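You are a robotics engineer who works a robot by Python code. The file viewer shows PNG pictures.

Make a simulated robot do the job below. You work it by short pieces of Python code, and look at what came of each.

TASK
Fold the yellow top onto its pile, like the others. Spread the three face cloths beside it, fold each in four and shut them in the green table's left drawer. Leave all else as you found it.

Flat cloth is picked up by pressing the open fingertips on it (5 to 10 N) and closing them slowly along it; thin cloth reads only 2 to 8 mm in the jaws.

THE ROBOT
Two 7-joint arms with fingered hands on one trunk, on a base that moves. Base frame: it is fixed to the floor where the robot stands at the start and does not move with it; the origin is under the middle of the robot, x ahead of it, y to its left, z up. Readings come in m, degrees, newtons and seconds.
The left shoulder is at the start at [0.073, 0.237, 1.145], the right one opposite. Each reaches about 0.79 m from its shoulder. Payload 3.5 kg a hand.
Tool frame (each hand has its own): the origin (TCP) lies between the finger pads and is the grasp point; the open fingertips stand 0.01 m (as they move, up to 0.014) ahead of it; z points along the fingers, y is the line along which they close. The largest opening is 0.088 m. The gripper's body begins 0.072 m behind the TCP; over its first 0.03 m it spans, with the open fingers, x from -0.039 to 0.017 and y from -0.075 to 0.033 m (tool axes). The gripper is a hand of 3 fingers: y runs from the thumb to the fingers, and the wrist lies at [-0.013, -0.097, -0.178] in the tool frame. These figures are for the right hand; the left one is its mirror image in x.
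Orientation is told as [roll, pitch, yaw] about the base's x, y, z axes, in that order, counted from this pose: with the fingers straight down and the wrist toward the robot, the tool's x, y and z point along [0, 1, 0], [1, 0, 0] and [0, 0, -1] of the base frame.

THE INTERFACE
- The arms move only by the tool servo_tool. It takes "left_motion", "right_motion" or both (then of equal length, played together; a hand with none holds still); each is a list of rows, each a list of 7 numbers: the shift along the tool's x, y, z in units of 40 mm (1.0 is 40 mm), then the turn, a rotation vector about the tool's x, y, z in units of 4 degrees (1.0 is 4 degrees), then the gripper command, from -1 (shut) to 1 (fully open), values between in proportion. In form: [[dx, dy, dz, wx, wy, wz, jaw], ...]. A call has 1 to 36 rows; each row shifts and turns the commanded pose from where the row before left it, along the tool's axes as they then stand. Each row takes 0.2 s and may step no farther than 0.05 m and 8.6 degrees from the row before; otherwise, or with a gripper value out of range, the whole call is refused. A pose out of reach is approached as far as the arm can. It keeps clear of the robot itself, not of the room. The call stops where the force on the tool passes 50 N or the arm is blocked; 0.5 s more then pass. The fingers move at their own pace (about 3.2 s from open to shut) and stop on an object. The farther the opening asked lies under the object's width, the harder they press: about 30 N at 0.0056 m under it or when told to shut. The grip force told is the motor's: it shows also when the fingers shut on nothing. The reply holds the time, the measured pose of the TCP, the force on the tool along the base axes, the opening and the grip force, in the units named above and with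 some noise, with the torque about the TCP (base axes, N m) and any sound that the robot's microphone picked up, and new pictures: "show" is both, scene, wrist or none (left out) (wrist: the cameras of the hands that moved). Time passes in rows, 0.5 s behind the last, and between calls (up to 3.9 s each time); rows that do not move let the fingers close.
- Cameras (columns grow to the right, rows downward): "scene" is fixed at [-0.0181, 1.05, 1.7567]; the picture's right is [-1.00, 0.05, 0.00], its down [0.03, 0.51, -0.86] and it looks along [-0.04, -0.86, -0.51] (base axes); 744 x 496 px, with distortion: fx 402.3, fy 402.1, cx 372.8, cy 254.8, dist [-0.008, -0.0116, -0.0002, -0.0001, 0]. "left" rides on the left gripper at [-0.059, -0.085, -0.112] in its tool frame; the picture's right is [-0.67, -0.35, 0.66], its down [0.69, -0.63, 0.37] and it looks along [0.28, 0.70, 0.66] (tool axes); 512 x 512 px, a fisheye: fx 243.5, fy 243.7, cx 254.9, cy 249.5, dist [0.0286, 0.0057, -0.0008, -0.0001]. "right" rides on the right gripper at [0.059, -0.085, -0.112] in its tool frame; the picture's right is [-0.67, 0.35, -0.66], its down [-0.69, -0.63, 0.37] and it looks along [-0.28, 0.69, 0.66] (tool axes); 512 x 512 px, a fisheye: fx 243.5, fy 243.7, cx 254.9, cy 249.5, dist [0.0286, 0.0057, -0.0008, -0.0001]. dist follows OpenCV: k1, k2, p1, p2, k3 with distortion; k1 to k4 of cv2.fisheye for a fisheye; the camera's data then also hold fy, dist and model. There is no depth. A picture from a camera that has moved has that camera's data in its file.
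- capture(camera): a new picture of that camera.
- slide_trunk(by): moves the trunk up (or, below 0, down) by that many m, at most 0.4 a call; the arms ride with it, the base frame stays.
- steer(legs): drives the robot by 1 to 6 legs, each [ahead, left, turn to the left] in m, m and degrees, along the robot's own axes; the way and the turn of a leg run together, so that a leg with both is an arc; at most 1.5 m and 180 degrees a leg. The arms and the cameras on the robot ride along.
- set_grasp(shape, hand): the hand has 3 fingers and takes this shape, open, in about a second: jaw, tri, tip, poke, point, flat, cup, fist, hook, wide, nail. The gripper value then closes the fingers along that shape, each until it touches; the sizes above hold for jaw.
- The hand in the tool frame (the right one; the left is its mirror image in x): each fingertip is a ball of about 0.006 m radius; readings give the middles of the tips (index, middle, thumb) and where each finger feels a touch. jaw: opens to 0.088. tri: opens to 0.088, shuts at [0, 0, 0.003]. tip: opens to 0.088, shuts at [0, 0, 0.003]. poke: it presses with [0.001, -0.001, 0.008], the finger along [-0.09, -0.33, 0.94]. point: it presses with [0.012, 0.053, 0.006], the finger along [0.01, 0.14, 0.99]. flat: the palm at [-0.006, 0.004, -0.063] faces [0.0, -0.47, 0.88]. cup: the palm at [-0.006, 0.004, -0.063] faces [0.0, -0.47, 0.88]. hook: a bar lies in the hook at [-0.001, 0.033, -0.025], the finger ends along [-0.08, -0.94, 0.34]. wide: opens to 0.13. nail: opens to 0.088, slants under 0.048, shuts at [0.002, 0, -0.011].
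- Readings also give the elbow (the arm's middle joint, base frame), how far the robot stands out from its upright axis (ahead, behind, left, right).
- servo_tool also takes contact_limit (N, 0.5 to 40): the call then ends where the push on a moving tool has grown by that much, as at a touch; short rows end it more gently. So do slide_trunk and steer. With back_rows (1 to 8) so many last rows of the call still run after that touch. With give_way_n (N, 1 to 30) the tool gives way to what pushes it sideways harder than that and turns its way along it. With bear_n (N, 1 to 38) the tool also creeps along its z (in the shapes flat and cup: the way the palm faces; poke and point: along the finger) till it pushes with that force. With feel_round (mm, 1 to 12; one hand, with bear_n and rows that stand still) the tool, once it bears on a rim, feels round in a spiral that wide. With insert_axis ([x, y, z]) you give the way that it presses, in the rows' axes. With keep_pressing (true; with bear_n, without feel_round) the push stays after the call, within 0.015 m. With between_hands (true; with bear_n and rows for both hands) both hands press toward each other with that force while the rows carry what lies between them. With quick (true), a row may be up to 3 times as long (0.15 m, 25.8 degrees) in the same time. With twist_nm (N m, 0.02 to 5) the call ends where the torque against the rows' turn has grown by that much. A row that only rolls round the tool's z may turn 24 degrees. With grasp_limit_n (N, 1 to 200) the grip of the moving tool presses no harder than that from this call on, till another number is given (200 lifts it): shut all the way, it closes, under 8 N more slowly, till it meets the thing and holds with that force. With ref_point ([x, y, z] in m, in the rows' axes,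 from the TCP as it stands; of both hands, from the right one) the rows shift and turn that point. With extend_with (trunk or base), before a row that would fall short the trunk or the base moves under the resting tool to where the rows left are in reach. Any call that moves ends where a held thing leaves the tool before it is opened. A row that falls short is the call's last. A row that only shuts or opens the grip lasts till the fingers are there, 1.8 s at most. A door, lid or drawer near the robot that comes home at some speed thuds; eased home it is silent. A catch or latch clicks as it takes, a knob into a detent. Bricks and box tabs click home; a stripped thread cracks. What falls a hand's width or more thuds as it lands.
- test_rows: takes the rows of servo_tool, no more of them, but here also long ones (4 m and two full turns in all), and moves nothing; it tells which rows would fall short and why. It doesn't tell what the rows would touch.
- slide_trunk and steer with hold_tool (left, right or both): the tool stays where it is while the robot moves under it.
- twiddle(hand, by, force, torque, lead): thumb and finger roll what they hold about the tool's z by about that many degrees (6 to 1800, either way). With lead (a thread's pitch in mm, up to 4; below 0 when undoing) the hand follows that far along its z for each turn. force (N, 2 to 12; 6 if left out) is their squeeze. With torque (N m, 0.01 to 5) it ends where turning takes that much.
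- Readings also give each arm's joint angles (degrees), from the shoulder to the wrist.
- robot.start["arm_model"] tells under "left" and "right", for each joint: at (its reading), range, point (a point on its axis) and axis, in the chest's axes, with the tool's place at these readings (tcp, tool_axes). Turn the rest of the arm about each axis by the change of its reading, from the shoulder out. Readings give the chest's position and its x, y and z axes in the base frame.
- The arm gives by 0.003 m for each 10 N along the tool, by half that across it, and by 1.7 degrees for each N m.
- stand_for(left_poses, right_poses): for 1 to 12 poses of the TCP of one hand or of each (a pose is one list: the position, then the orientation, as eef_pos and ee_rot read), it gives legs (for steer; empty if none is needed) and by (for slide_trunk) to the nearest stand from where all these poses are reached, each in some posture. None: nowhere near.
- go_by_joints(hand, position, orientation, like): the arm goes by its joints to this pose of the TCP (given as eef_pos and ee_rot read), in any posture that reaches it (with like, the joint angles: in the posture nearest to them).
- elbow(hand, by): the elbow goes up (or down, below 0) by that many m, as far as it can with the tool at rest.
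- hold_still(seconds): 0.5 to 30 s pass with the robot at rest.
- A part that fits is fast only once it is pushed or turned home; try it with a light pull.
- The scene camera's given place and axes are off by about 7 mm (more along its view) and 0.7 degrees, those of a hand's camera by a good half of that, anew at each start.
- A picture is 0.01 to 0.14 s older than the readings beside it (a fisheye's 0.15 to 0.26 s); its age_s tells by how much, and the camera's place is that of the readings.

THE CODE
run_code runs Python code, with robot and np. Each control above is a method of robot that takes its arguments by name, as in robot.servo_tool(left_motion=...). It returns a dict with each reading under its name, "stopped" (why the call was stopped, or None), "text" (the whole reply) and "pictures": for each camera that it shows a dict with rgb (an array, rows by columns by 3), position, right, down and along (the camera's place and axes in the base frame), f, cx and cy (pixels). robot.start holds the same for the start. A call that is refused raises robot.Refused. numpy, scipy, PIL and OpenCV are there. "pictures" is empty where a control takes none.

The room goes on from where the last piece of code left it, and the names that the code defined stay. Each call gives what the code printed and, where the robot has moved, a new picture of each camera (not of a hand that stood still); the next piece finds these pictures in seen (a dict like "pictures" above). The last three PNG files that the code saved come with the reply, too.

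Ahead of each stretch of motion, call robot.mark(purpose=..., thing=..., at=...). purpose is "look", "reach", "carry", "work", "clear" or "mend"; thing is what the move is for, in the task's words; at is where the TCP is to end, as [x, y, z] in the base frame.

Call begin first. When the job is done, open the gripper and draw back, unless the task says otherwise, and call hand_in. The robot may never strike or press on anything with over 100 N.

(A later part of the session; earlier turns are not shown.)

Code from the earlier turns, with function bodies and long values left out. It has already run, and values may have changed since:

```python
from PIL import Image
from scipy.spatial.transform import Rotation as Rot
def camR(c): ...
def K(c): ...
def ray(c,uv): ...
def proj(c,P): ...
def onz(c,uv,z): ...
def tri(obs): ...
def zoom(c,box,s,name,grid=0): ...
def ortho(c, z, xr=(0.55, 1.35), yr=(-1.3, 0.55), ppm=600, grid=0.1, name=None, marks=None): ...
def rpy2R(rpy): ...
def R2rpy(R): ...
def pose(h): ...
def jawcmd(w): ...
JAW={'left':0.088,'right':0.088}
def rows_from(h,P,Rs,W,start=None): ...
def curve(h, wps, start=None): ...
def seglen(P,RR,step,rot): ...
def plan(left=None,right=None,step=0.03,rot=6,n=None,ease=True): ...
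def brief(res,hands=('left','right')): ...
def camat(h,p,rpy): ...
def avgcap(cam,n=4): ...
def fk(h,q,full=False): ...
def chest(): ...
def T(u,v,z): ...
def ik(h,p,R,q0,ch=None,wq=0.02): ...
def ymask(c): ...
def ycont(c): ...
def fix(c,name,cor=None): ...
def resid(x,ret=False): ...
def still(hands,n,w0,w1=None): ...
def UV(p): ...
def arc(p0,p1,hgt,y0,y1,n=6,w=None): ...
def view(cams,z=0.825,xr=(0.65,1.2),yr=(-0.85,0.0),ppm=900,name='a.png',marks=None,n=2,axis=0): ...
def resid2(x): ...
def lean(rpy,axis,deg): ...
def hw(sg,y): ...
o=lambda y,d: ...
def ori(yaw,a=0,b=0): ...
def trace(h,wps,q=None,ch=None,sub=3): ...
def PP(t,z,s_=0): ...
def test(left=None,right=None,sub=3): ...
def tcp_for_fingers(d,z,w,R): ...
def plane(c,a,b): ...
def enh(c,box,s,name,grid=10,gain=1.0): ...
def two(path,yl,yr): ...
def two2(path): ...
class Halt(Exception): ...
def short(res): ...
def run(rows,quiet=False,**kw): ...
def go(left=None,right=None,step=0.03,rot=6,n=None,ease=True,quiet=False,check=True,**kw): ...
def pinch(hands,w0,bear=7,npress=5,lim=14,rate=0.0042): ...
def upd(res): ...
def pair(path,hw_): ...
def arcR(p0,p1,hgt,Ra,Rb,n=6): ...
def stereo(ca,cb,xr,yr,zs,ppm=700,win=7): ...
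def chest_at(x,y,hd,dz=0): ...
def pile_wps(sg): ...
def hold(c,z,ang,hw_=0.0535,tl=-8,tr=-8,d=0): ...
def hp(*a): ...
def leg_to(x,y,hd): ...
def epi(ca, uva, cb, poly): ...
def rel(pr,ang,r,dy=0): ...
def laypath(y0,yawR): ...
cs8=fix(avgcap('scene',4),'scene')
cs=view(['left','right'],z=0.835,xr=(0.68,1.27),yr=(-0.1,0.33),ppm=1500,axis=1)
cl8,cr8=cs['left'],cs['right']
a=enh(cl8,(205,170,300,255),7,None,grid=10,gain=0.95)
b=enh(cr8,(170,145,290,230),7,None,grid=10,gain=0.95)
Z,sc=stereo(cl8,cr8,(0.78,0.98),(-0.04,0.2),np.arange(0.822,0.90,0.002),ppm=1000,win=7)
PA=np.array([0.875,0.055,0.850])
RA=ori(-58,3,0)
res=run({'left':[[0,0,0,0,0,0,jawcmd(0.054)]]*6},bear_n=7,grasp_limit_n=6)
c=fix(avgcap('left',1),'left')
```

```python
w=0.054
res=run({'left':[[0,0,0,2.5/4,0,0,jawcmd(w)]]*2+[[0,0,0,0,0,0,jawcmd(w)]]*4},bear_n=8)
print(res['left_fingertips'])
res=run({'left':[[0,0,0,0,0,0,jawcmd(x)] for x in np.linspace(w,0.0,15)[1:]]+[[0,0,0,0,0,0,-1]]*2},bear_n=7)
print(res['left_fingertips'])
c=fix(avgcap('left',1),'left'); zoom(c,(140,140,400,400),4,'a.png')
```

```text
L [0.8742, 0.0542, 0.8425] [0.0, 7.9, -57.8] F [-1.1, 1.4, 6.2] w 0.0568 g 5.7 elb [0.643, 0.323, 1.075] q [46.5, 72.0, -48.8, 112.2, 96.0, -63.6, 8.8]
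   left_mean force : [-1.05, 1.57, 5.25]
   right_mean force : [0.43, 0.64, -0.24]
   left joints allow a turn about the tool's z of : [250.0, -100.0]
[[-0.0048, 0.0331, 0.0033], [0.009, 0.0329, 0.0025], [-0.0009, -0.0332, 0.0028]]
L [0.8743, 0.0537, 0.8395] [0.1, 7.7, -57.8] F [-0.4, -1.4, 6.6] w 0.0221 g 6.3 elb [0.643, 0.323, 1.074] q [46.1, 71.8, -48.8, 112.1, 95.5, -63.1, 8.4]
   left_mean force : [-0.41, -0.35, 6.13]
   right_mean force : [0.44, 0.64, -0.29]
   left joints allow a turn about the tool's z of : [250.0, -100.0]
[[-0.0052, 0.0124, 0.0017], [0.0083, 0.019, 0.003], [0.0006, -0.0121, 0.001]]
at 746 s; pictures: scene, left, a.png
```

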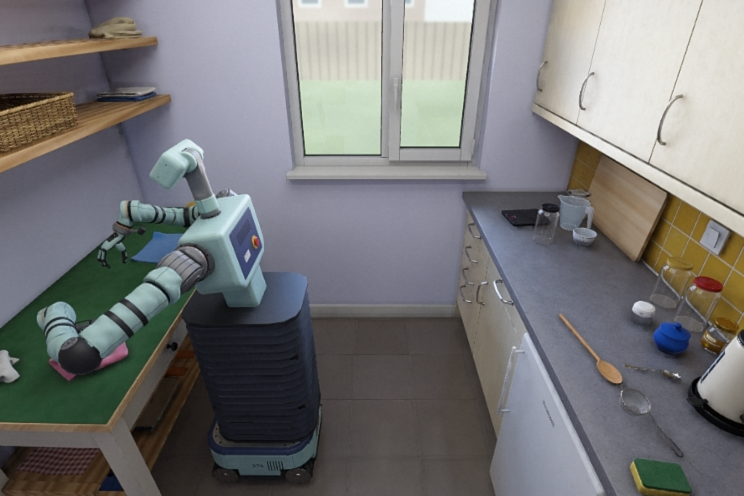

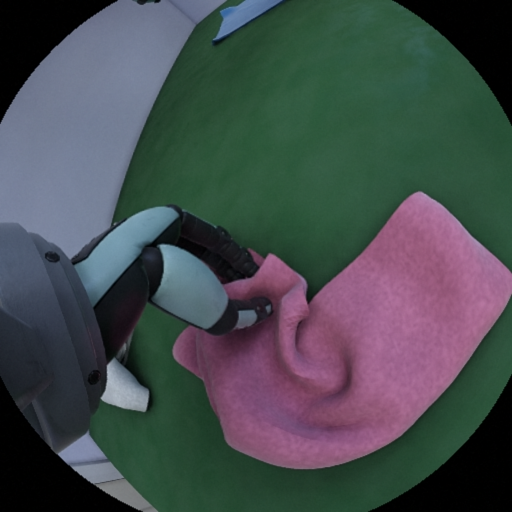

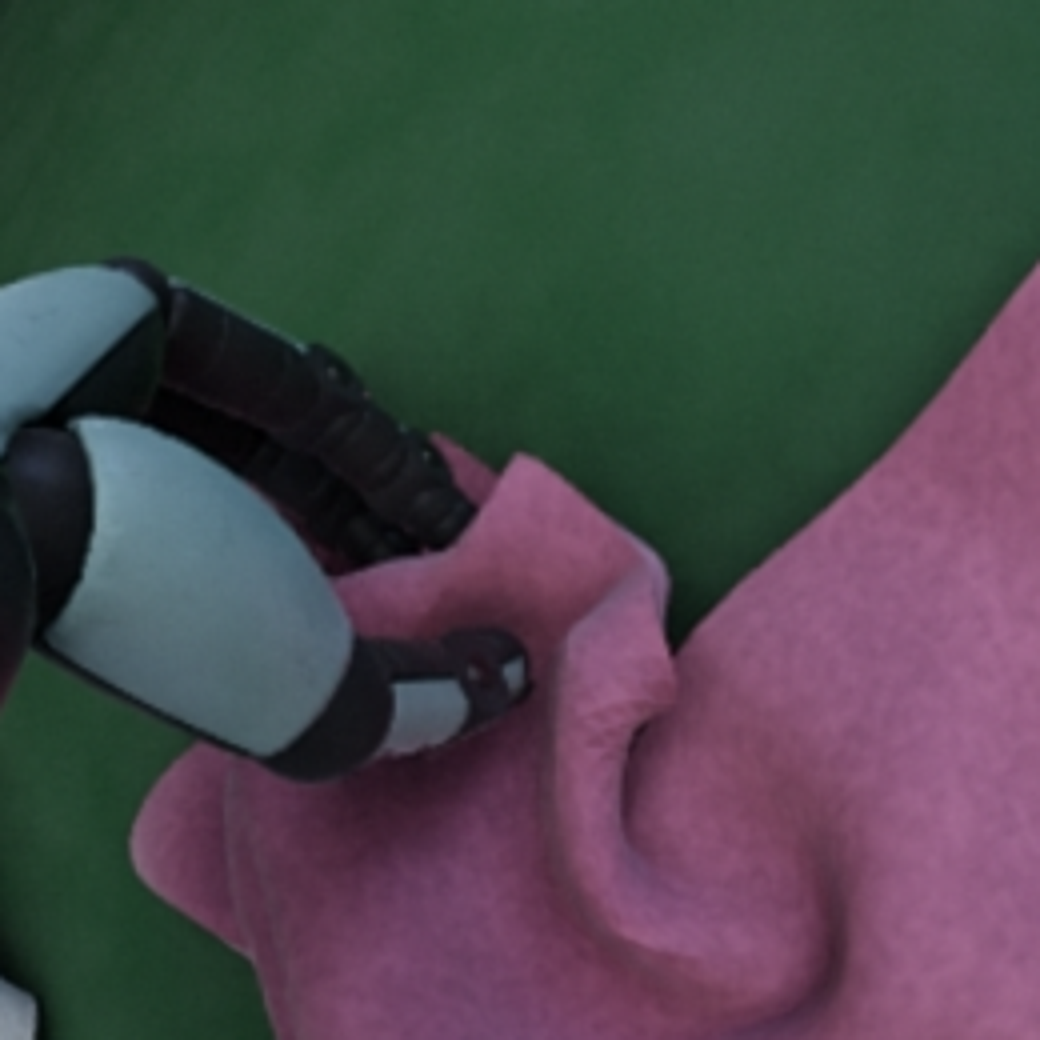

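```python
JAW['left']=0.0
p,R=pose('left')
robot.mark(purpose='carry',thing='pink face cloth',at=[0.92,-0.1,1.2])
res=go(left=[(p+[0,0,0.012],None,0),(p+[0.002,0.003,0.075],ori(-58,3),0)],step=0.011)
print(res['left_fingertips'])
c=fix(avgcap('right',2),'right'); enh(c,(30,40,210,200),6,'a.png',grid=20,gain=0.9);
```

```text
L [0.8756, 0.0579, 0.9126] [-0.4, 3.5, -58.1] F [-0.8, 1.0, -0.5] w 0.0184 g 6.1 elb [0.632, 0.337, 1.114] q [49.2, 79.3, -43.4, 116.2, 106.8, -63.8, 6.9]
   left joints allow a turn about the tool's z of : [90.0, -100.0]
[[-0.0051, 0.0125, 0.0032], [0.0089, 0.0146, 0.0027], [0.0003, -0.0101, 0.0011]]
at 748 s; pictures: scene, left, a.png
```

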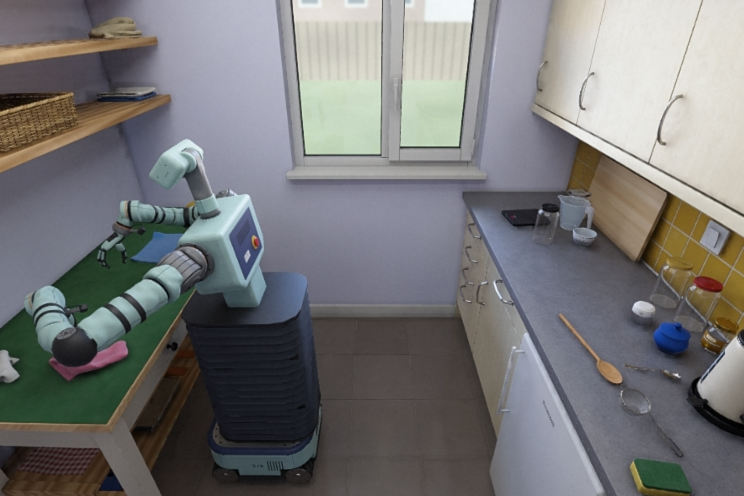

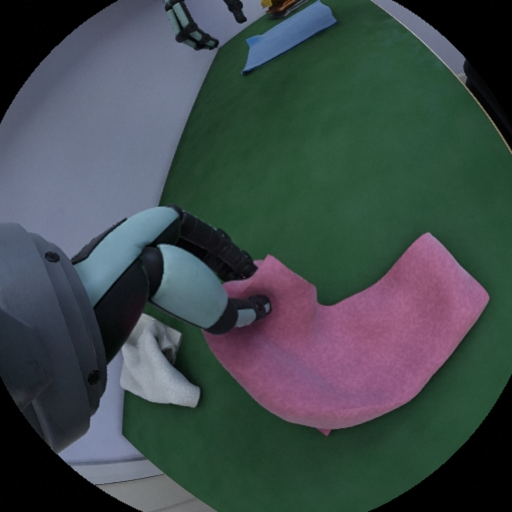

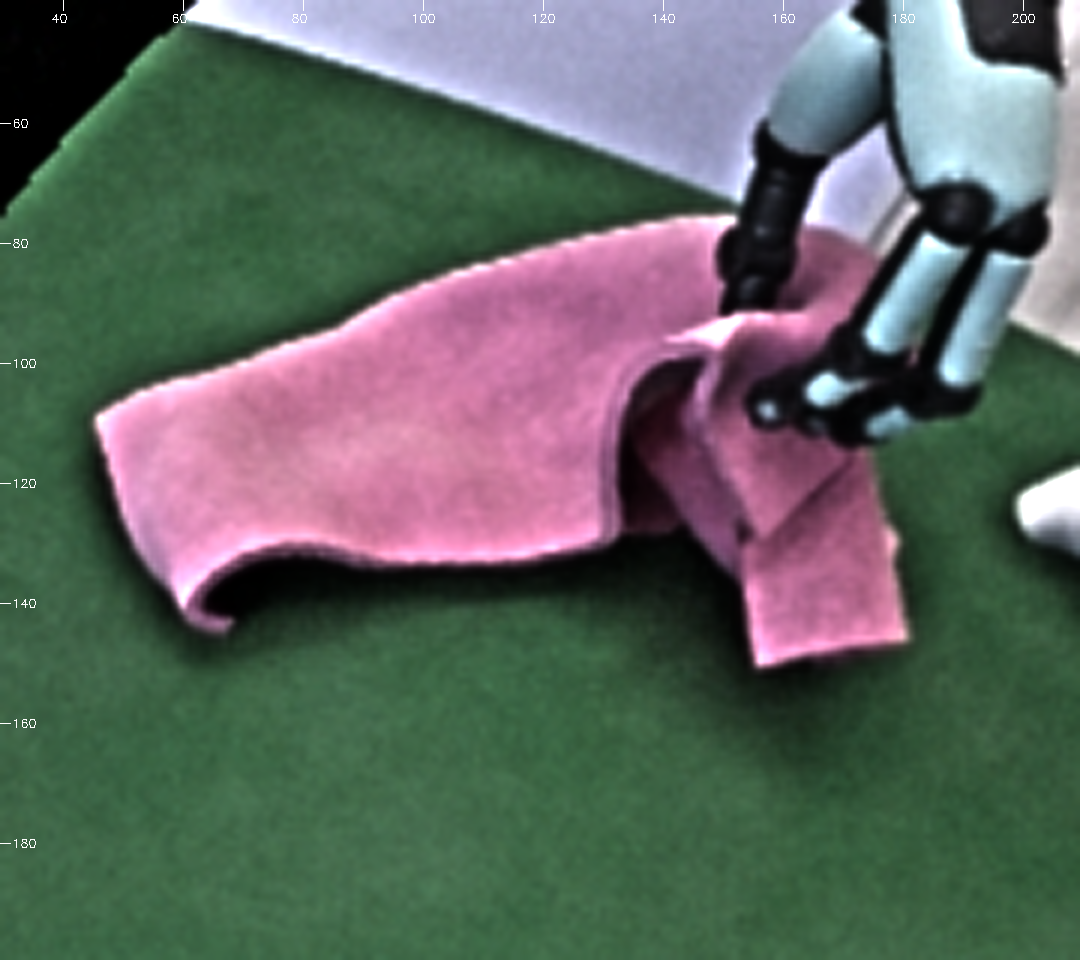

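```python
Lw=[([0.875,0.055,1.0],ori(-62,0),0),([0.88,0.03,1.10],ori(-80,-8),0),([0.92,-0.02,1.18],ori(-100,-15),0)]
trace('left',Lw)
res=go(left=Lw,step=0.022)
cl9=fix(avgcap('left',2),'left'); cr9=fix(avgcap('right',2),'right')
```

```text
[0.875 0.055 1.   ] [ 52.  81. -33. 116. 121. -74.   6.] err 0.0 elb [0.63 0.34 1.13] wr [0.84 0.15 1.18] cam [0.78 0.1  1.11]
[0.88 0.03 1.1 ] [ 60.  70. -19. 104. 143. -98.   1.] err 0.0 elb [0.68 0.31 1.12] wr [0.87 0.15 1.26] cam [0.8  0.12 1.2 ]
[ 0.92 -0.02  1.18] [  81.   53.  -23.   76.  161. -122.   -3.] err 0.0 elb [0.76 0.22 1.15] wr [0.96 0.12 1.33] cam [0.88 0.1  1.27]
L [0.9198, -0.0195, 1.1801] [0.3, -15.0, -99.9] F [-1.7, 1.5, 0.1] w 0.018 g 6.2 elb [0.745, 0.237, 1.171] q [84.1, 58.9, -32.2, 78.0, 163.7, -113.4, -10.0]
   left joints allow a turn about the tool's z of : [0.0, -180.0]
at 753 s; pictures: scene, left
```

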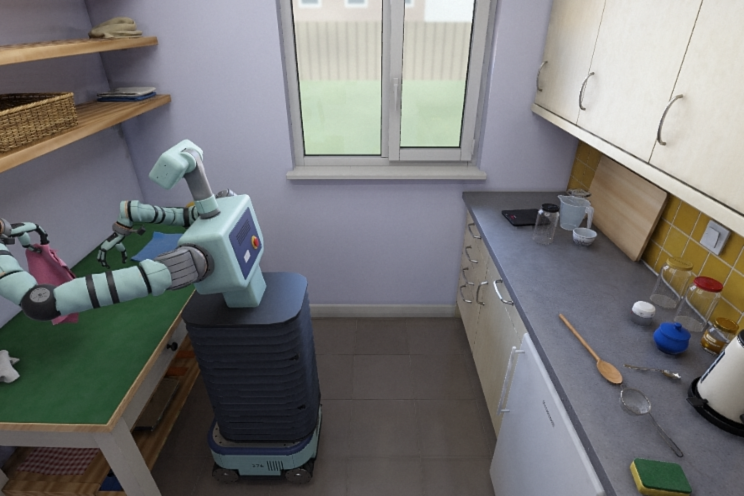

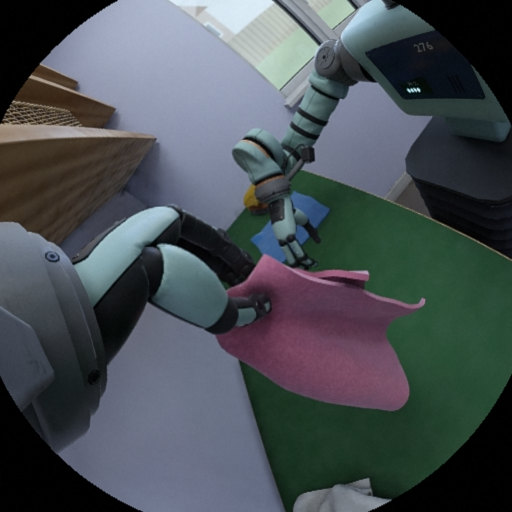

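```python
cl9=fix(avgcap('left',2),'left'); cr9=fix(avgcap('right',2),'right'); cs9=fix(avgcap('scene',2),'scene')
Image.fromarray(cr9['rgb']).resize((1024,1024),Image.BICUBIC).save('a.png')
enh(cl9,(210,240,440,420),5,'b.png',grid=20,gain=1.1); enh(cs9,(0,215,110,335),8,'c.png',grid=10,gain=0.9);
```

```text
at 756 s; pictures: a.png, b.png, c.png
```

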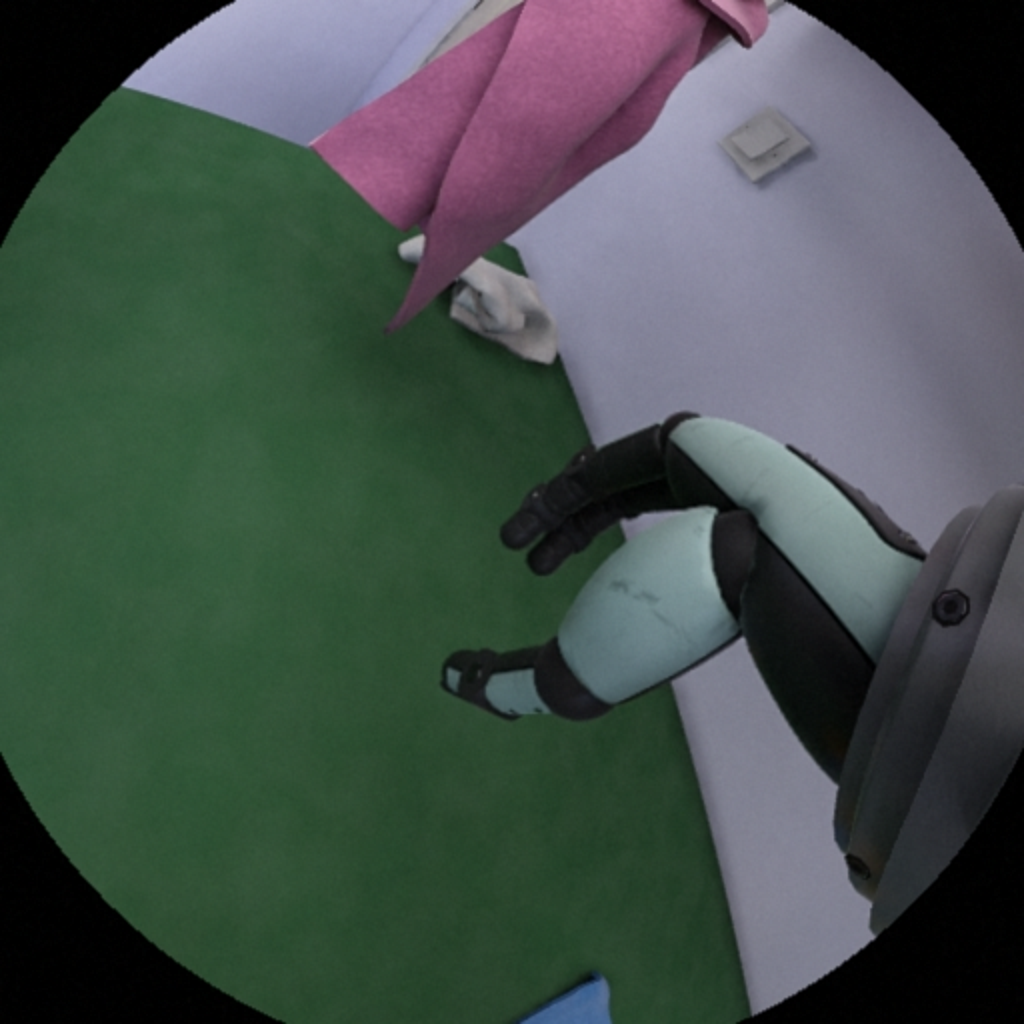

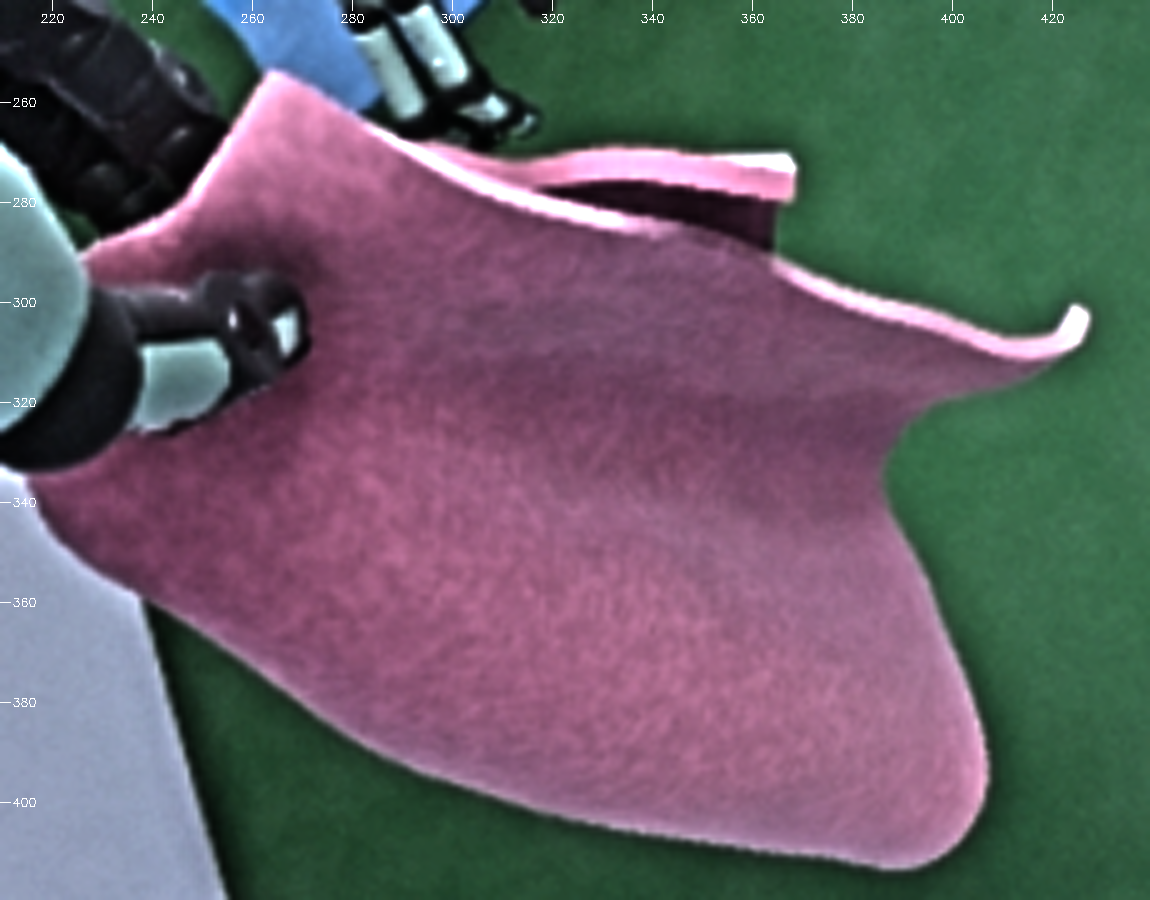

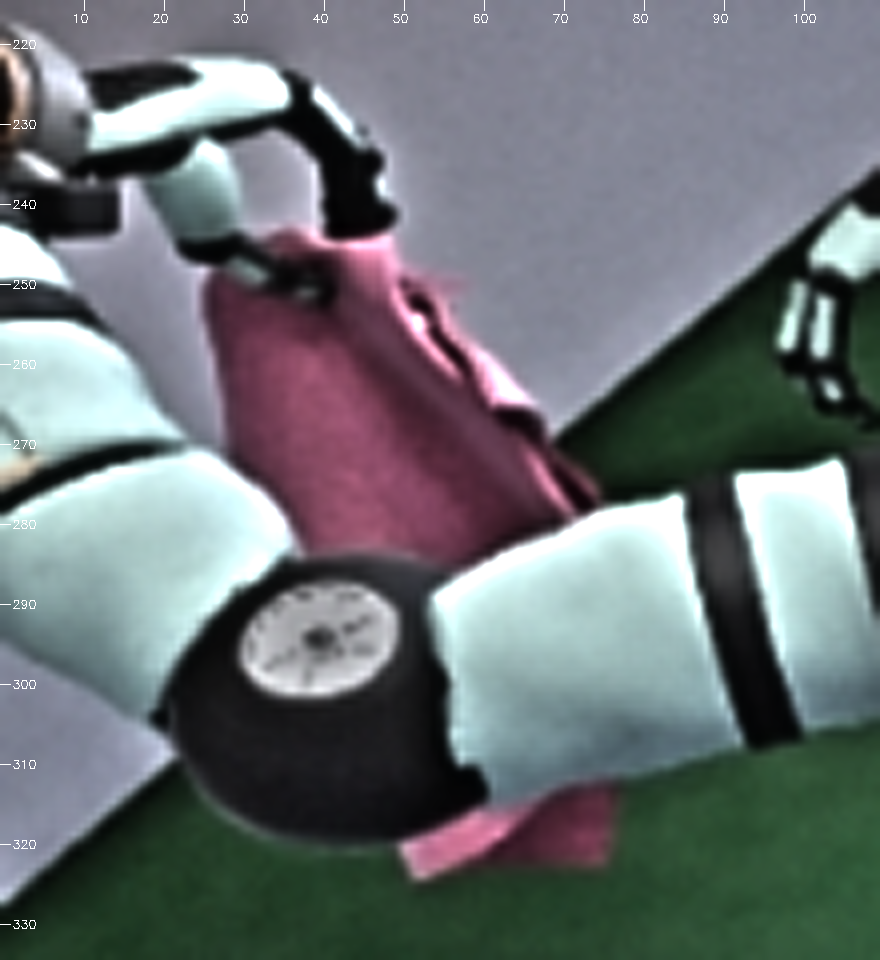

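```python
enh(cr9,(140,0,330,180),6,'a.png',grid=10,gain=1.1)
print('B',tri([(cl9,(426,302)),(cr9,(155,73))]))
eBA=[(155,73),(200,43),(260,3)]; eBC=[(155,73),(200,114),(212,113)]
for uv in [(418,309),(405,307),(390,301),(365,292)]: print('BA',epi(cl9,uv,cr9,eBA))
for uv in [(410,316),(396,321),(387,335),(395,360),(406,390)]: print('BC',epi(cl9,uv,cr9,eBC))
print('C',tri([(cs9,(75.5,322.5)),(cr9,(192,168))]))
```

```text
B (array([ 0.8302, -0.0171,  0.9839]), array([0.0001, 0.0001]))
BA (array([ 0.8452, -0.009 ,  1.0071]), array([0.0001, 0.0001]), array([179.375,  56.75 ]))
BA (array([ 0.8548, -0.01  ,  1.0328]), array([0., 0.]), array([202.5   ,  41.3333]))
BA (array([ 0.8615, -0.0136,  1.058 ]), array([0.0001, 0.0001]), array([225.    ,  26.3333]))
BA (array([ 0.871 , -0.0151,  1.096 ]), array([0.0006, 0.0006]), array([260.,   3.]))
BC (array([ 0.8547, -0.0252,  0.9774]), array([0.0003, 0.0003]), array([173.75  ,  90.0833]))
BC (array([ 0.8702, -0.0364,  0.9758]), array([0.0002, 0.0002]), array([186.875 , 102.0417]))
BC (array([ 0.8901, -0.0359,  0.9688]), array([0.0004, 0.0004]), array([198.125 , 112.2917]))
BC (array([ 0.9059, -0.0098,  0.9533]), array([0.0006, 0.0006]), array([198.125 , 112.2917]))
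BC (array([0.9244, 0.0236, 0.9335]), array([0.0006, 0.0006]), array([198.125 , 112.2917]))
C (array([ 0.9371, -0.0357,  0.8812]), array([0.0002, 0.0002]))
at 756 s; pictures: a.png
```

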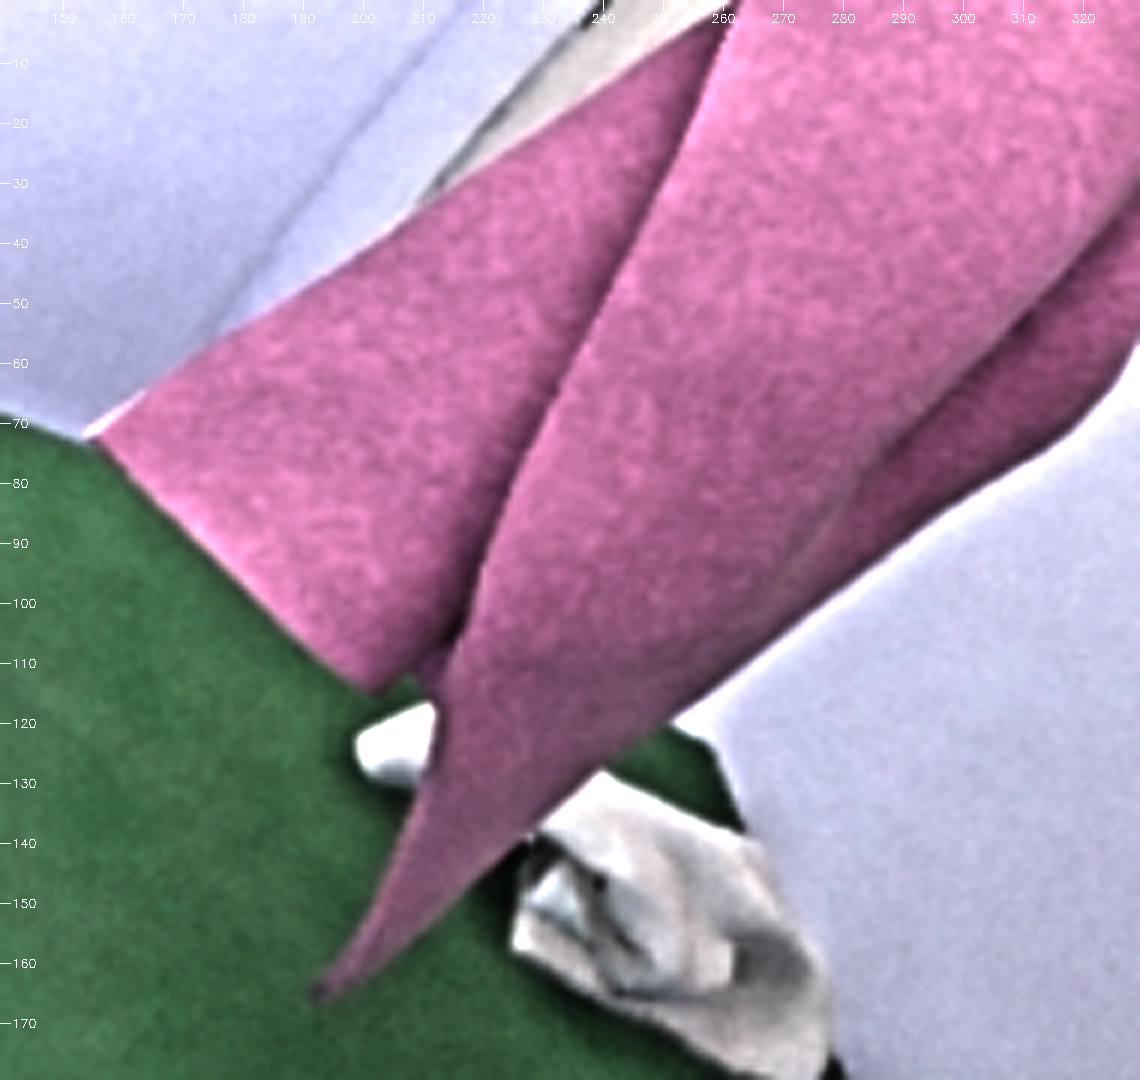

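```python
pl,Rl=pose('left'); B0=np.array([0.8302,-0.0171,0.9839])
Ph=np.array([0.97,-0.16,1.165]); dy=5
Rz=lambda d:Rot.from_euler('z',d,degrees=True).as_matrix()
Bp=Ph+Rz(dy)@(B0-pl); Rg=ori(72,12,-70); zt=Rg[:,2]; print(Bp,zt)
Lw=[([0.945,-0.07,1.175],ori(-98,-15),0),([0.965,-0.13,1.168],ori(-96,-15),0),(Ph,ori(-95,-15),0)]
Rw=[([0.83,-0.26,1.0],ori(52,3,-25),0.04),([0.815,-0.23,1.0],ori(64,8,-50),0.04),(Bp-0.055*zt,Rg,0.04)]
trace('left',Lw); trace('right',Rw+[(Bp+0.02*zt,Rg,0.04)])
print(test(Lw,Rw)['text'][:300])
```

```text
[ 0.8805 -0.1654  0.9688] [ 0.8717 -0.358  -0.3345]
[ 0.945 -0.07   1.175] [  84.   44.  -22.   71.  151. -120.   -2.] err 0.0 elb [0.78 0.17 1.14] wr [0.98 0.07 1.32] cam [0.9  0.05 1.26]
[ 0.965 -0.13   1.168] [  87.   33.  -20.   65.  139. -118.   -2.] err 0.0 elb [0.79 0.12 1.14] wr [0.99 0.01 1.31] cam [ 0.92 -0.01  1.25]
[ 0.97  -0.16   1.165] [  89.   28.  -19.   62.  134. -117.   -2.] err 0.0 elb [0.8  0.1  1.14] wr [ 1.   -0.02  1.31] cam [ 0.92 -0.04  1.25]
[ 0.83 -0.26  1.  ] [ 85.  56. -63. 135.  84. -98.  65.] err 0.0 elb [ 0.72 -0.58  1.15] wr [ 0.73 -0.29  1.17] cam [ 0.7  -0.26  1.08]
[ 0.815 -0.23   1.   ] [ 101.   46.  -85.  142.   71. -108.   70.] err 0.0 elb [ 0.75 -0.51  1.2 ] wr [ 0.67 -0.24  1.14] cam [ 0.67 -0.25  1.04]
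[ 0.833 -0.146  0.987] [ 104.   26.  -95.  130.   58. -117.   67.] err 0.0 elb [ 0.77 -0.41  1.18] wr [ 0.65 -0.17  1.08] cam [ 0.69 -0.19  0.99]
[ 0.898 -0.173  0.962] [  87.   34.  -87.  123.   39. -101.   42.] err 0.0 elb [ 0.76 -0.48  1.11] wr [ 0.72 -0.2   1.05] cam [ 0.75 -0.22  0.96]
9 rows: ['every row is in reach']
every row is in reach
left fingertips at the last pose, as now bent (base frame): [[0.964, -0.17, 1.166], [0.977, -0.175, 1.167], [0.969, -0.15, 1.161]]
right fingertips at the last pose, as now bent (base frame): [[0.841, -0.123, 0.976], [0.846, -0.122, 0.988], [0.827, -0.172, 0.991]]
at 756 s; pictures: scene
```

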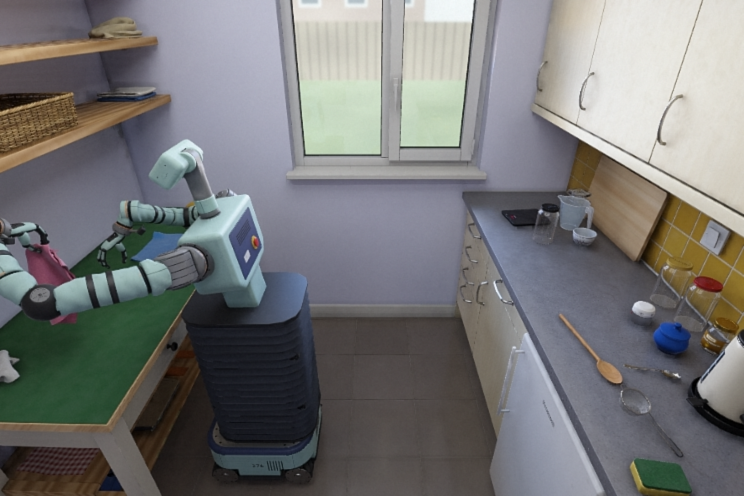

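```python
Rw=[([0.85,-0.255,1.0],ori(52,3,-25),0.04),([0.83,-0.215,0.995],ori(64,8,-50),0.04),(Bp-0.06*zt,Rg,0.04)]
robot.mark(purpose='reach',thing='pink face cloth',at=Bp.round(3).tolist())
res=go(Lw,Rw,step=0.018,rot=4.5)
```

```text
L [0.9695, -0.1595, 1.1653] [-0.1, -15.1, -95.3] F [-0.9, 2.5, 1.2] w 0.018 g 6.0 elb [0.79, 0.129, 1.175] q [93.1, 38.0, -37.5, 63.7, 144.0, -101.6, -11.3]
R [0.8285, -0.1442, 0.9884] [-70.1, 12.0, 71.8] F [-0.6, 5.1, 0.9] w 0.0398 g 0.2 elb [0.756, -0.433, 1.055] q [78.4, 22.8, -76.1, 130.6, 51.2, -129.5, 46.5]
   left joints allow a turn about the tool's z of : [30.0, -170.0]
   right joints allow a turn about the tool's z of : [120.0, -130.0]
at 760 s; pictures: scene, right, left
```

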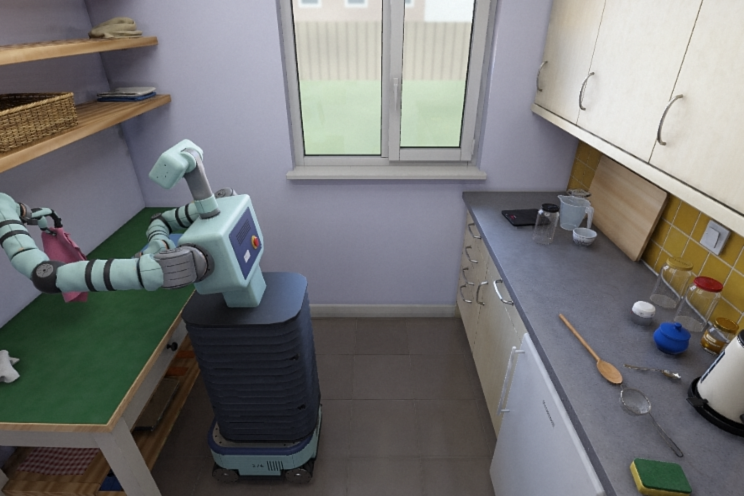

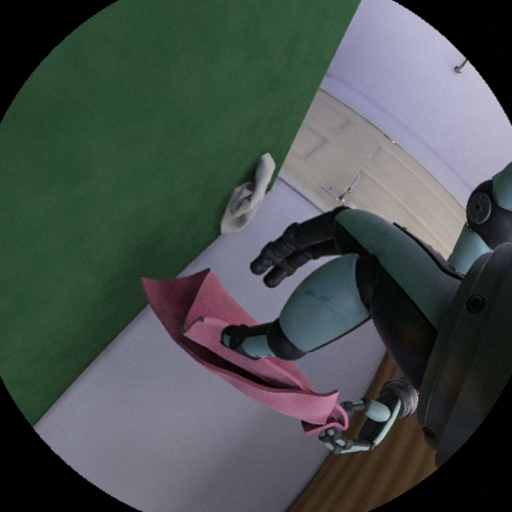

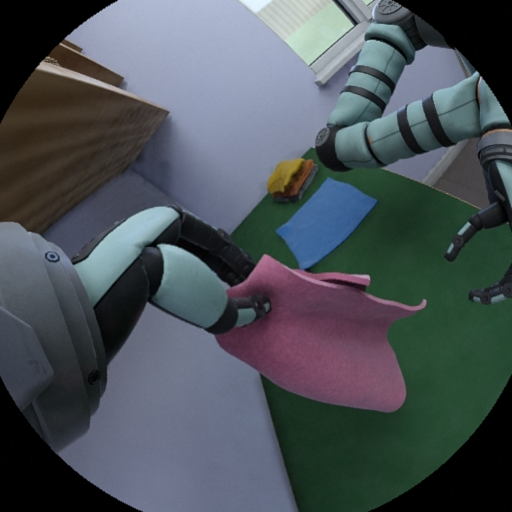

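```python
cl10=fix(avgcap('left',2),'left'); cr10=fix(avgcap('right',2),'right')
enh(cl10,(330,240,460,370),7,'a.png',grid=10,gain=1.1); enh(cr10,(130,210,330,390),5,'b.png',grid=10,gain=1.1)
print(proj(cl10,np.array([Bp])),proj(cr10,np.array([Bp])))
```

```text
[[424.6954 303.2011]] [[205.3504 313.4725]]
at 761 s; pictures: a.png, b.png
```

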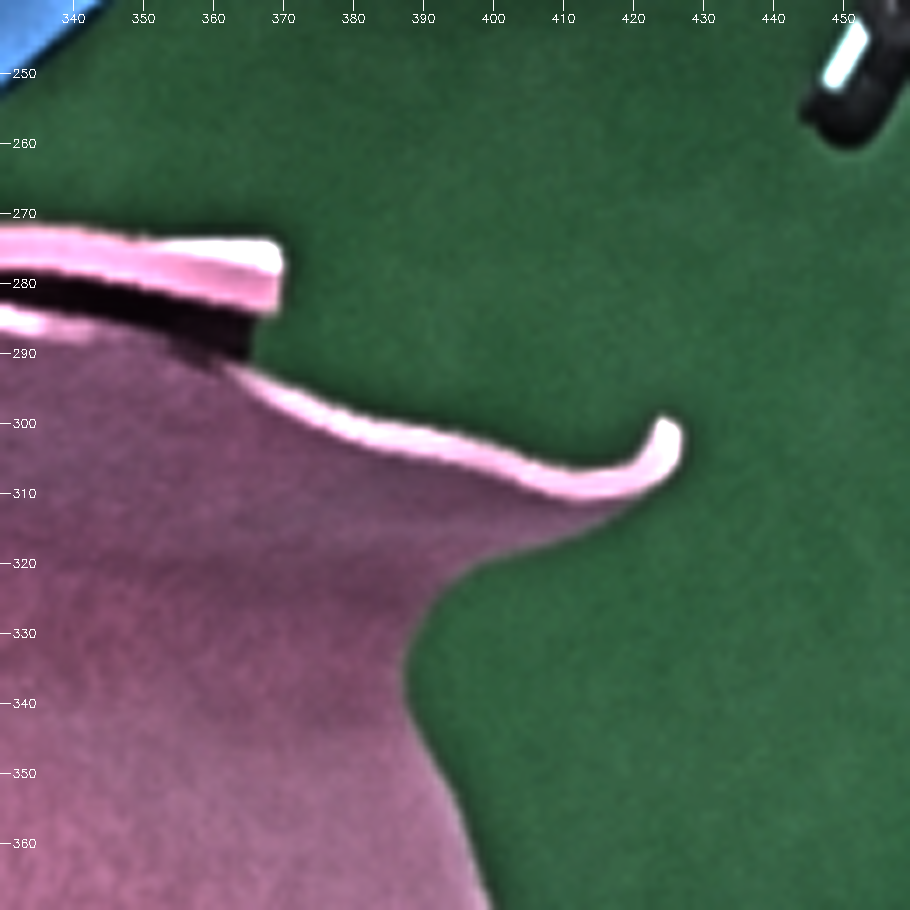

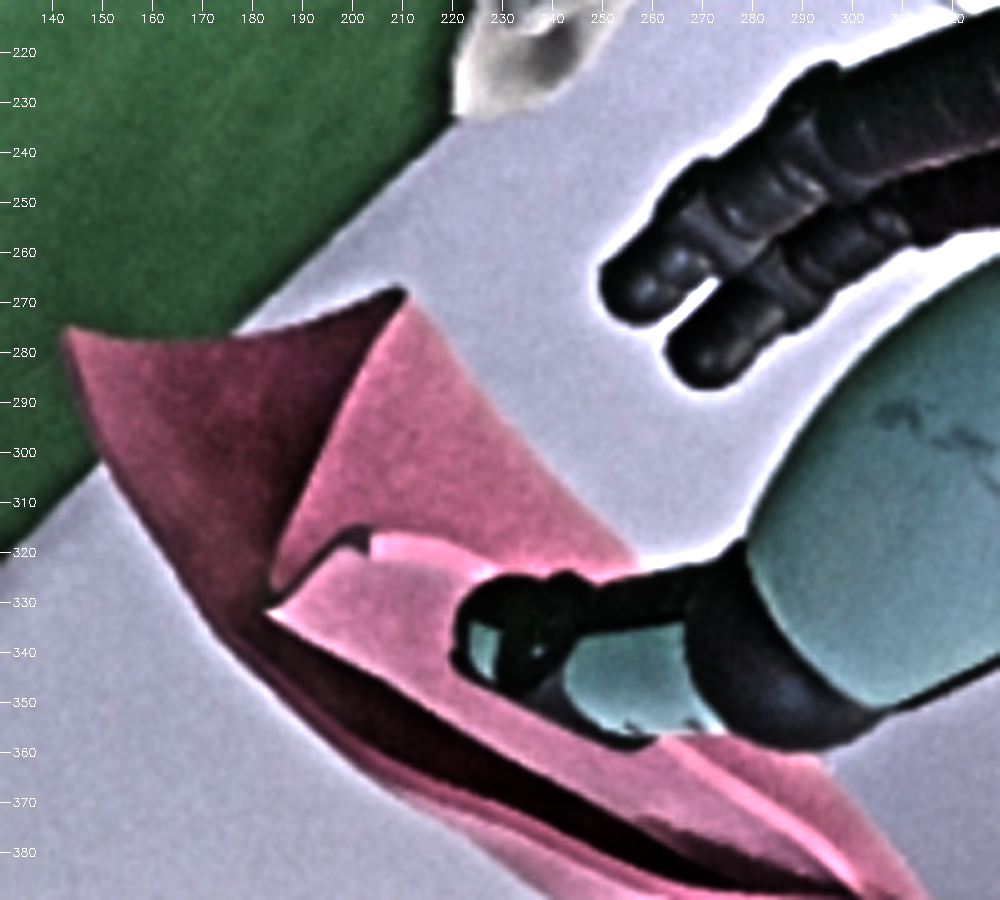

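```python
B,e=tri([(cl10,(425.5,302)),(cr10,(203,318.5))]); print(B,e)
bis=Rz(5)@np.array([0.88,-0.08,0.45]); G=B+0.024*bis; zt=Rg[:,2]
robot.mark(purpose='reach',thing='pink face cloth',at=G.round(3).tolist())
res=go(right=[(G-0.04*zt,Rg,0.04),(G-0.003*zt,Rg,0.036)],step=0.015)
c=fix(avgcap('right',1),'right'); enh(c,(150,210,350,390),5,'a.png',grid=20,gain=1.1)
res=run(still(['right'],9,0.036,0.0),grasp_limit_n=7); JAW['right']=0.0
print(res['right_fingertips'])
```

```text
[ 0.879  -0.1679  0.9693] [0.0022 0.0022]
R [0.8977, -0.167, 0.9812] [-70.1, 12.0, 72.4] F [-0.7, 5.8, 0.7] w 0.036 g 0.0 elb [0.758, -0.477, 1.092] q [82.6, 33.0, -78.4, 123.7, 41.7, -104.2, 35.5]
   right joints allow a turn about the tool's z of : [130.0, -140.0]
R [0.8976, -0.1671, 0.9813] [-70.0, 12.0, 72.4] F [-0.6, 5.7, 0.7] w 0.0071 g 6.9 elb [0.758, -0.477, 1.092] q [82.6, 33.0, -78.4, 123.7, 41.7, -104.2, 35.5]
   left_mean force : [-1.1, 2.54, 1.42]
   right_mean force : [-0.64, 5.75, 0.67]
   right joints allow a turn about the tool's z of : [130.0, -140.0]
[[0.0053, 0.0082, 0.0017], [-0.0089, 0.0081, 0.0022], [0.0002, -0.006, 0.002]]
at 767 s; pictures: scene, right, a.png
```

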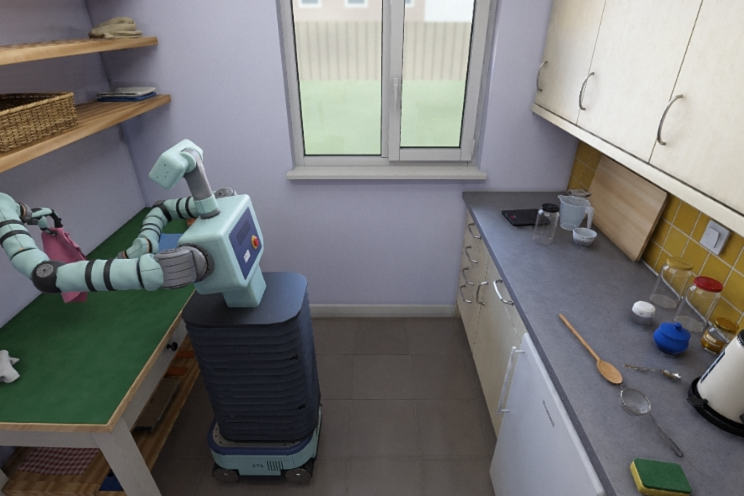

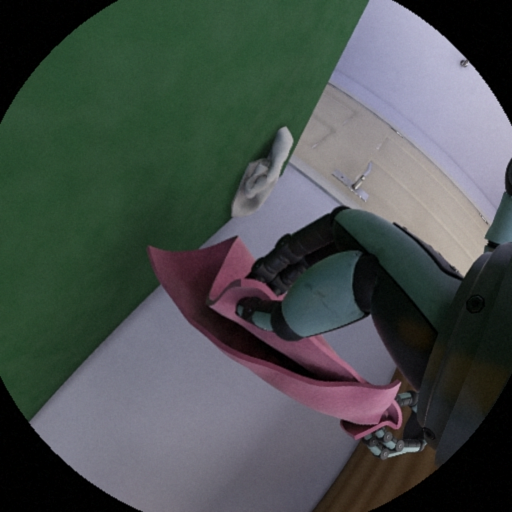

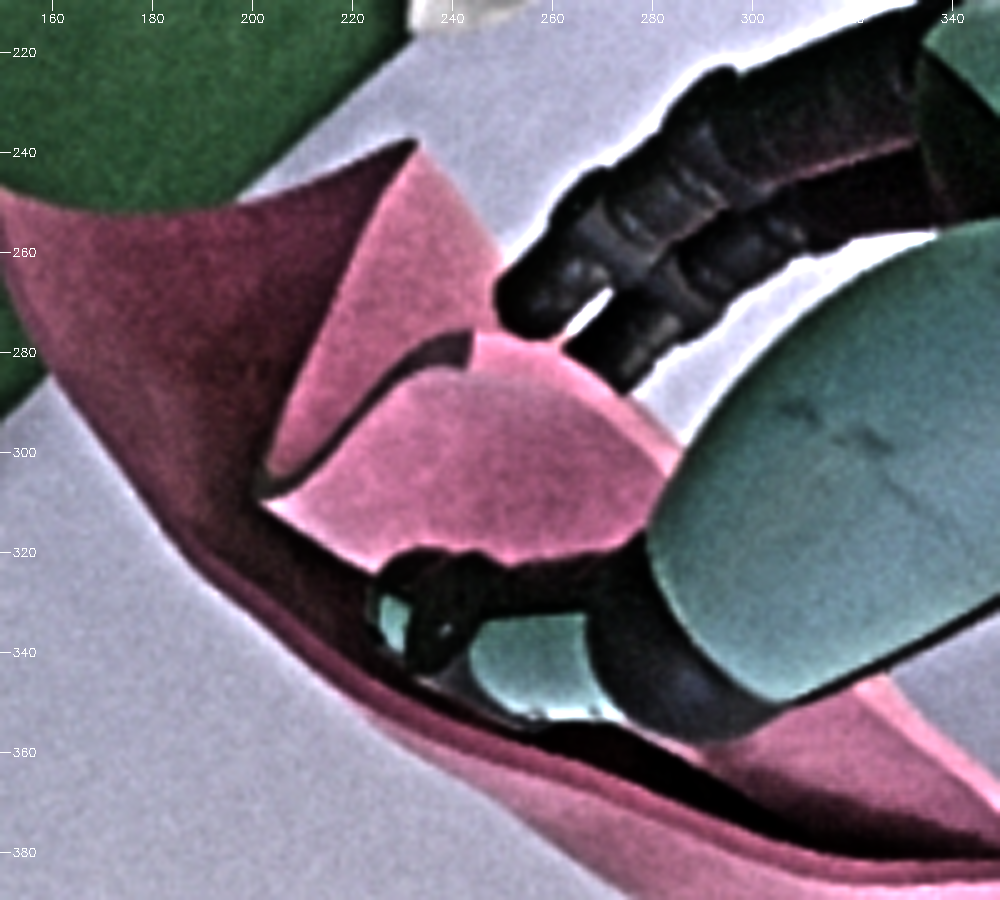

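```python
Lw1=[([0.975,-0.15,1.13],ori(-92,-12),0),([0.98,-0.14,1.085],ori(-88,-8),0)]
Rw1=[([0.84,-0.185,1.03],ori(68,6,-48),0),([0.82,-0.205,1.11],ori(62,0,-25),0)]
Lw2=[([0.98,-0.135,1.09],ori(-88,-8),0.05),([0.975,-0.09,1.125],ori(-78,-6),0.06),([0.93,0.0,1.09],ori(-42,-2,-20),0.05),([0.88,-0.04,1.03],ori(-12,0,-42),0.042)]
Rw2=[([0.82,-0.21,1.125],ori(60,-1,-22),0),([0.835,-0.235,1.165],ori(48,-5,-10),0),([0.87,-0.27,1.20],ori(25,-11,10),0),([0.89,-0.29,1.215],ori(5,-15,25),0)]
trace('left',Lw1+Lw2); trace('right',Rw1+Rw2)
print(test(Lw1+Lw2,Rw1+Rw2)['text'][:300])
```

```text
[ 0.975 -0.15   1.13 ] [  85.   31.  -22.   67.  130. -112.   -3.] err 0.0 elb [0.79 0.11 1.12] wr [ 0.99 -0.02  1.28] cam [ 0.92 -0.04  1.22]
[ 0.98  -0.14   1.085] [  80.   33.  -26.   71.  125. -108.   -3.] err 0.0 elb [0.79 0.13 1.1 ] wr [ 0.99 -0.02  1.25] cam [ 0.92 -0.04  1.18]
[ 0.98  -0.135  1.09 ] [  81.   34.  -26.   71.  126. -108.   -3.] err 0.0 elb [0.79 0.13 1.11] wr [ 0.99 -0.01  1.25] cam [ 0.92 -0.04  1.19]
[ 0.975 -0.09   1.125] [  82.   44.  -29.   78.  128. -106.    8.] err 0.0 elb [0.78 0.18 1.13] wr [0.96 0.03 1.29] cam [ 0.9  -0.01  1.23]
[0.93 0.   1.09] [ 65.  64. -26.  99. 126. -93.  40.] err 0.0 elb [0.71 0.28 1.11] wr [0.9  0.12 1.25] cam [0.85 0.05 1.21]
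[ 0.88 -0.04  1.03] [ 44.  69. -23. 124.  97. -63.  79.] err 0.0 elb [0.64 0.32 1.07] wr [0.81 0.11 1.15] cam [0.8  0.01 1.15]
[ 0.84  -0.185  1.03 ] [  98.   42.  -74.  133.   73. -104.   58.] err 0.0 elb [ 0.76 -0.5   1.19] wr [ 0.69 -0.22  1.17] cam [ 0.7  -0.21  1.07]
[ 0.82  -0.205  1.11 ] [108.  57. -65. 129.  99. -86.  55.] err 0.0 elb [ 0.72 -0.55  1.26] wr [ 0.72 -0.26  1.28] cam [ 0.69 -0.23  1.19]
[ 0.82  -0.21   1.125] [110.  59. -65. 128. 103. -84.  55.] err 0.0 elb [ 0.71 -0.55  1.27] wr [ 0.72 -0.27  1.29] cam [ 0.69 -0.24  1.21]
[ 0.835 -0.235  1.165] [110.  65. -61. 122. 112. -83.  59.] err 0.0 elb [ 0.69 -0.58  1.27] wr [ 0.75 -0.31  1.33] cam [ 0.71 -0.25  1.26]
[ 0.87 -0.27  1.2 ] [104.  72. -56. 116. 112. -78.  73.] err 0.0 elb [ 0.66 -0.61  1.26] wr [ 0.77 -0.36  1.35] cam [ 0.76 -0.28  1.3 ]
[ 0.89  -0.29   1.215] [101.  78. -55. 120. 101. -72.  94.] err 0.0 elb [ 0.64 -0.63  1.25] wr [ 0.76 -0.39  1.34] cam [ 0.78 -0.29  1.32]
18 rows: ['every row is in reach']
every row is in reach
left fingertips at the last pose, as now bent (base frame): [[0.889, -0.047, 1.031], [0.896, -0.038, 1.022], [0.87, -0.039, 1.029]]
right fingertips at the last pose, as now bent (base frame): [[0.897, -0.282, 1.218], [0.899, -0.295, 1.211], [0.884, -0.287, 1.212]]
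at 767 s; pictures: scene
```

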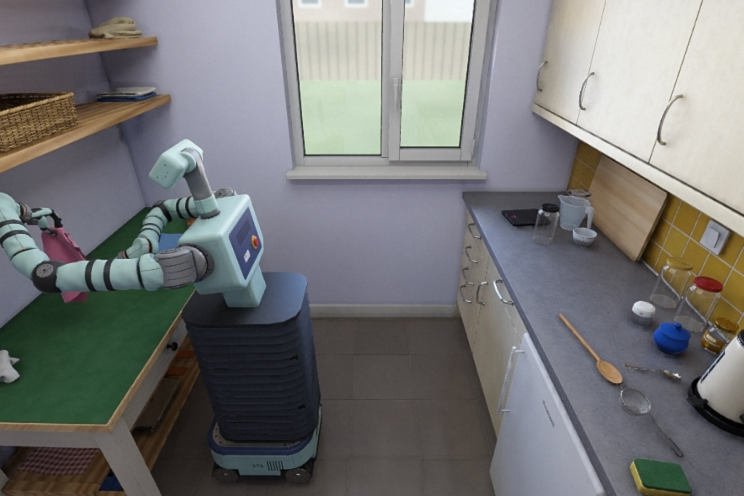

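```python
robot.mark(purpose='work',thing='pink face cloth',at=[0.89,-0.29,1.215])
res=go(Lw1,Rw1,step=0.02,rot=5,quiet=True)
JAW['left']=0.018
res=go(left=[Lw2[0]],right=[Rw2[0]],n=6,quiet=True)
res=go(Lw2[1:],Rw2[1:],step=0.022,rot=5)
print(res['right_fingertips'])
```

```text
L [0.8798, -0.0392, 1.0305] [-41.9, 0.0, -12.0] F [0.2, 0.9, 1.3] w 0.0425 g 0.0 elb [0.636, 0.336, 1.147] q [57.7, 82.9, -43.6, 125.5, 96.4, -44.8, 76.4]
R [0.8899, -0.2907, 1.2152] [24.9, -14.8, 5.1] F [0.1, 3.1, 3.0] w 0.0071 g 6.8 elb [0.682, -0.615, 1.185] q [84.0, 65.2, -29.3, 119.0, 102.6, -94.2, 98.0]
   left joints allow a turn about the tool's z of : [100.0, -110.0]
   right joints allow a turn about the tool's z of : [100.0, -110.0]
[[0.0049, 0.0072, 0.0035], [-0.0088, 0.0078, 0.0037], [-0.0009, -0.0049, 0.0005]]
at 778 s; pictures: scene, right, left
```

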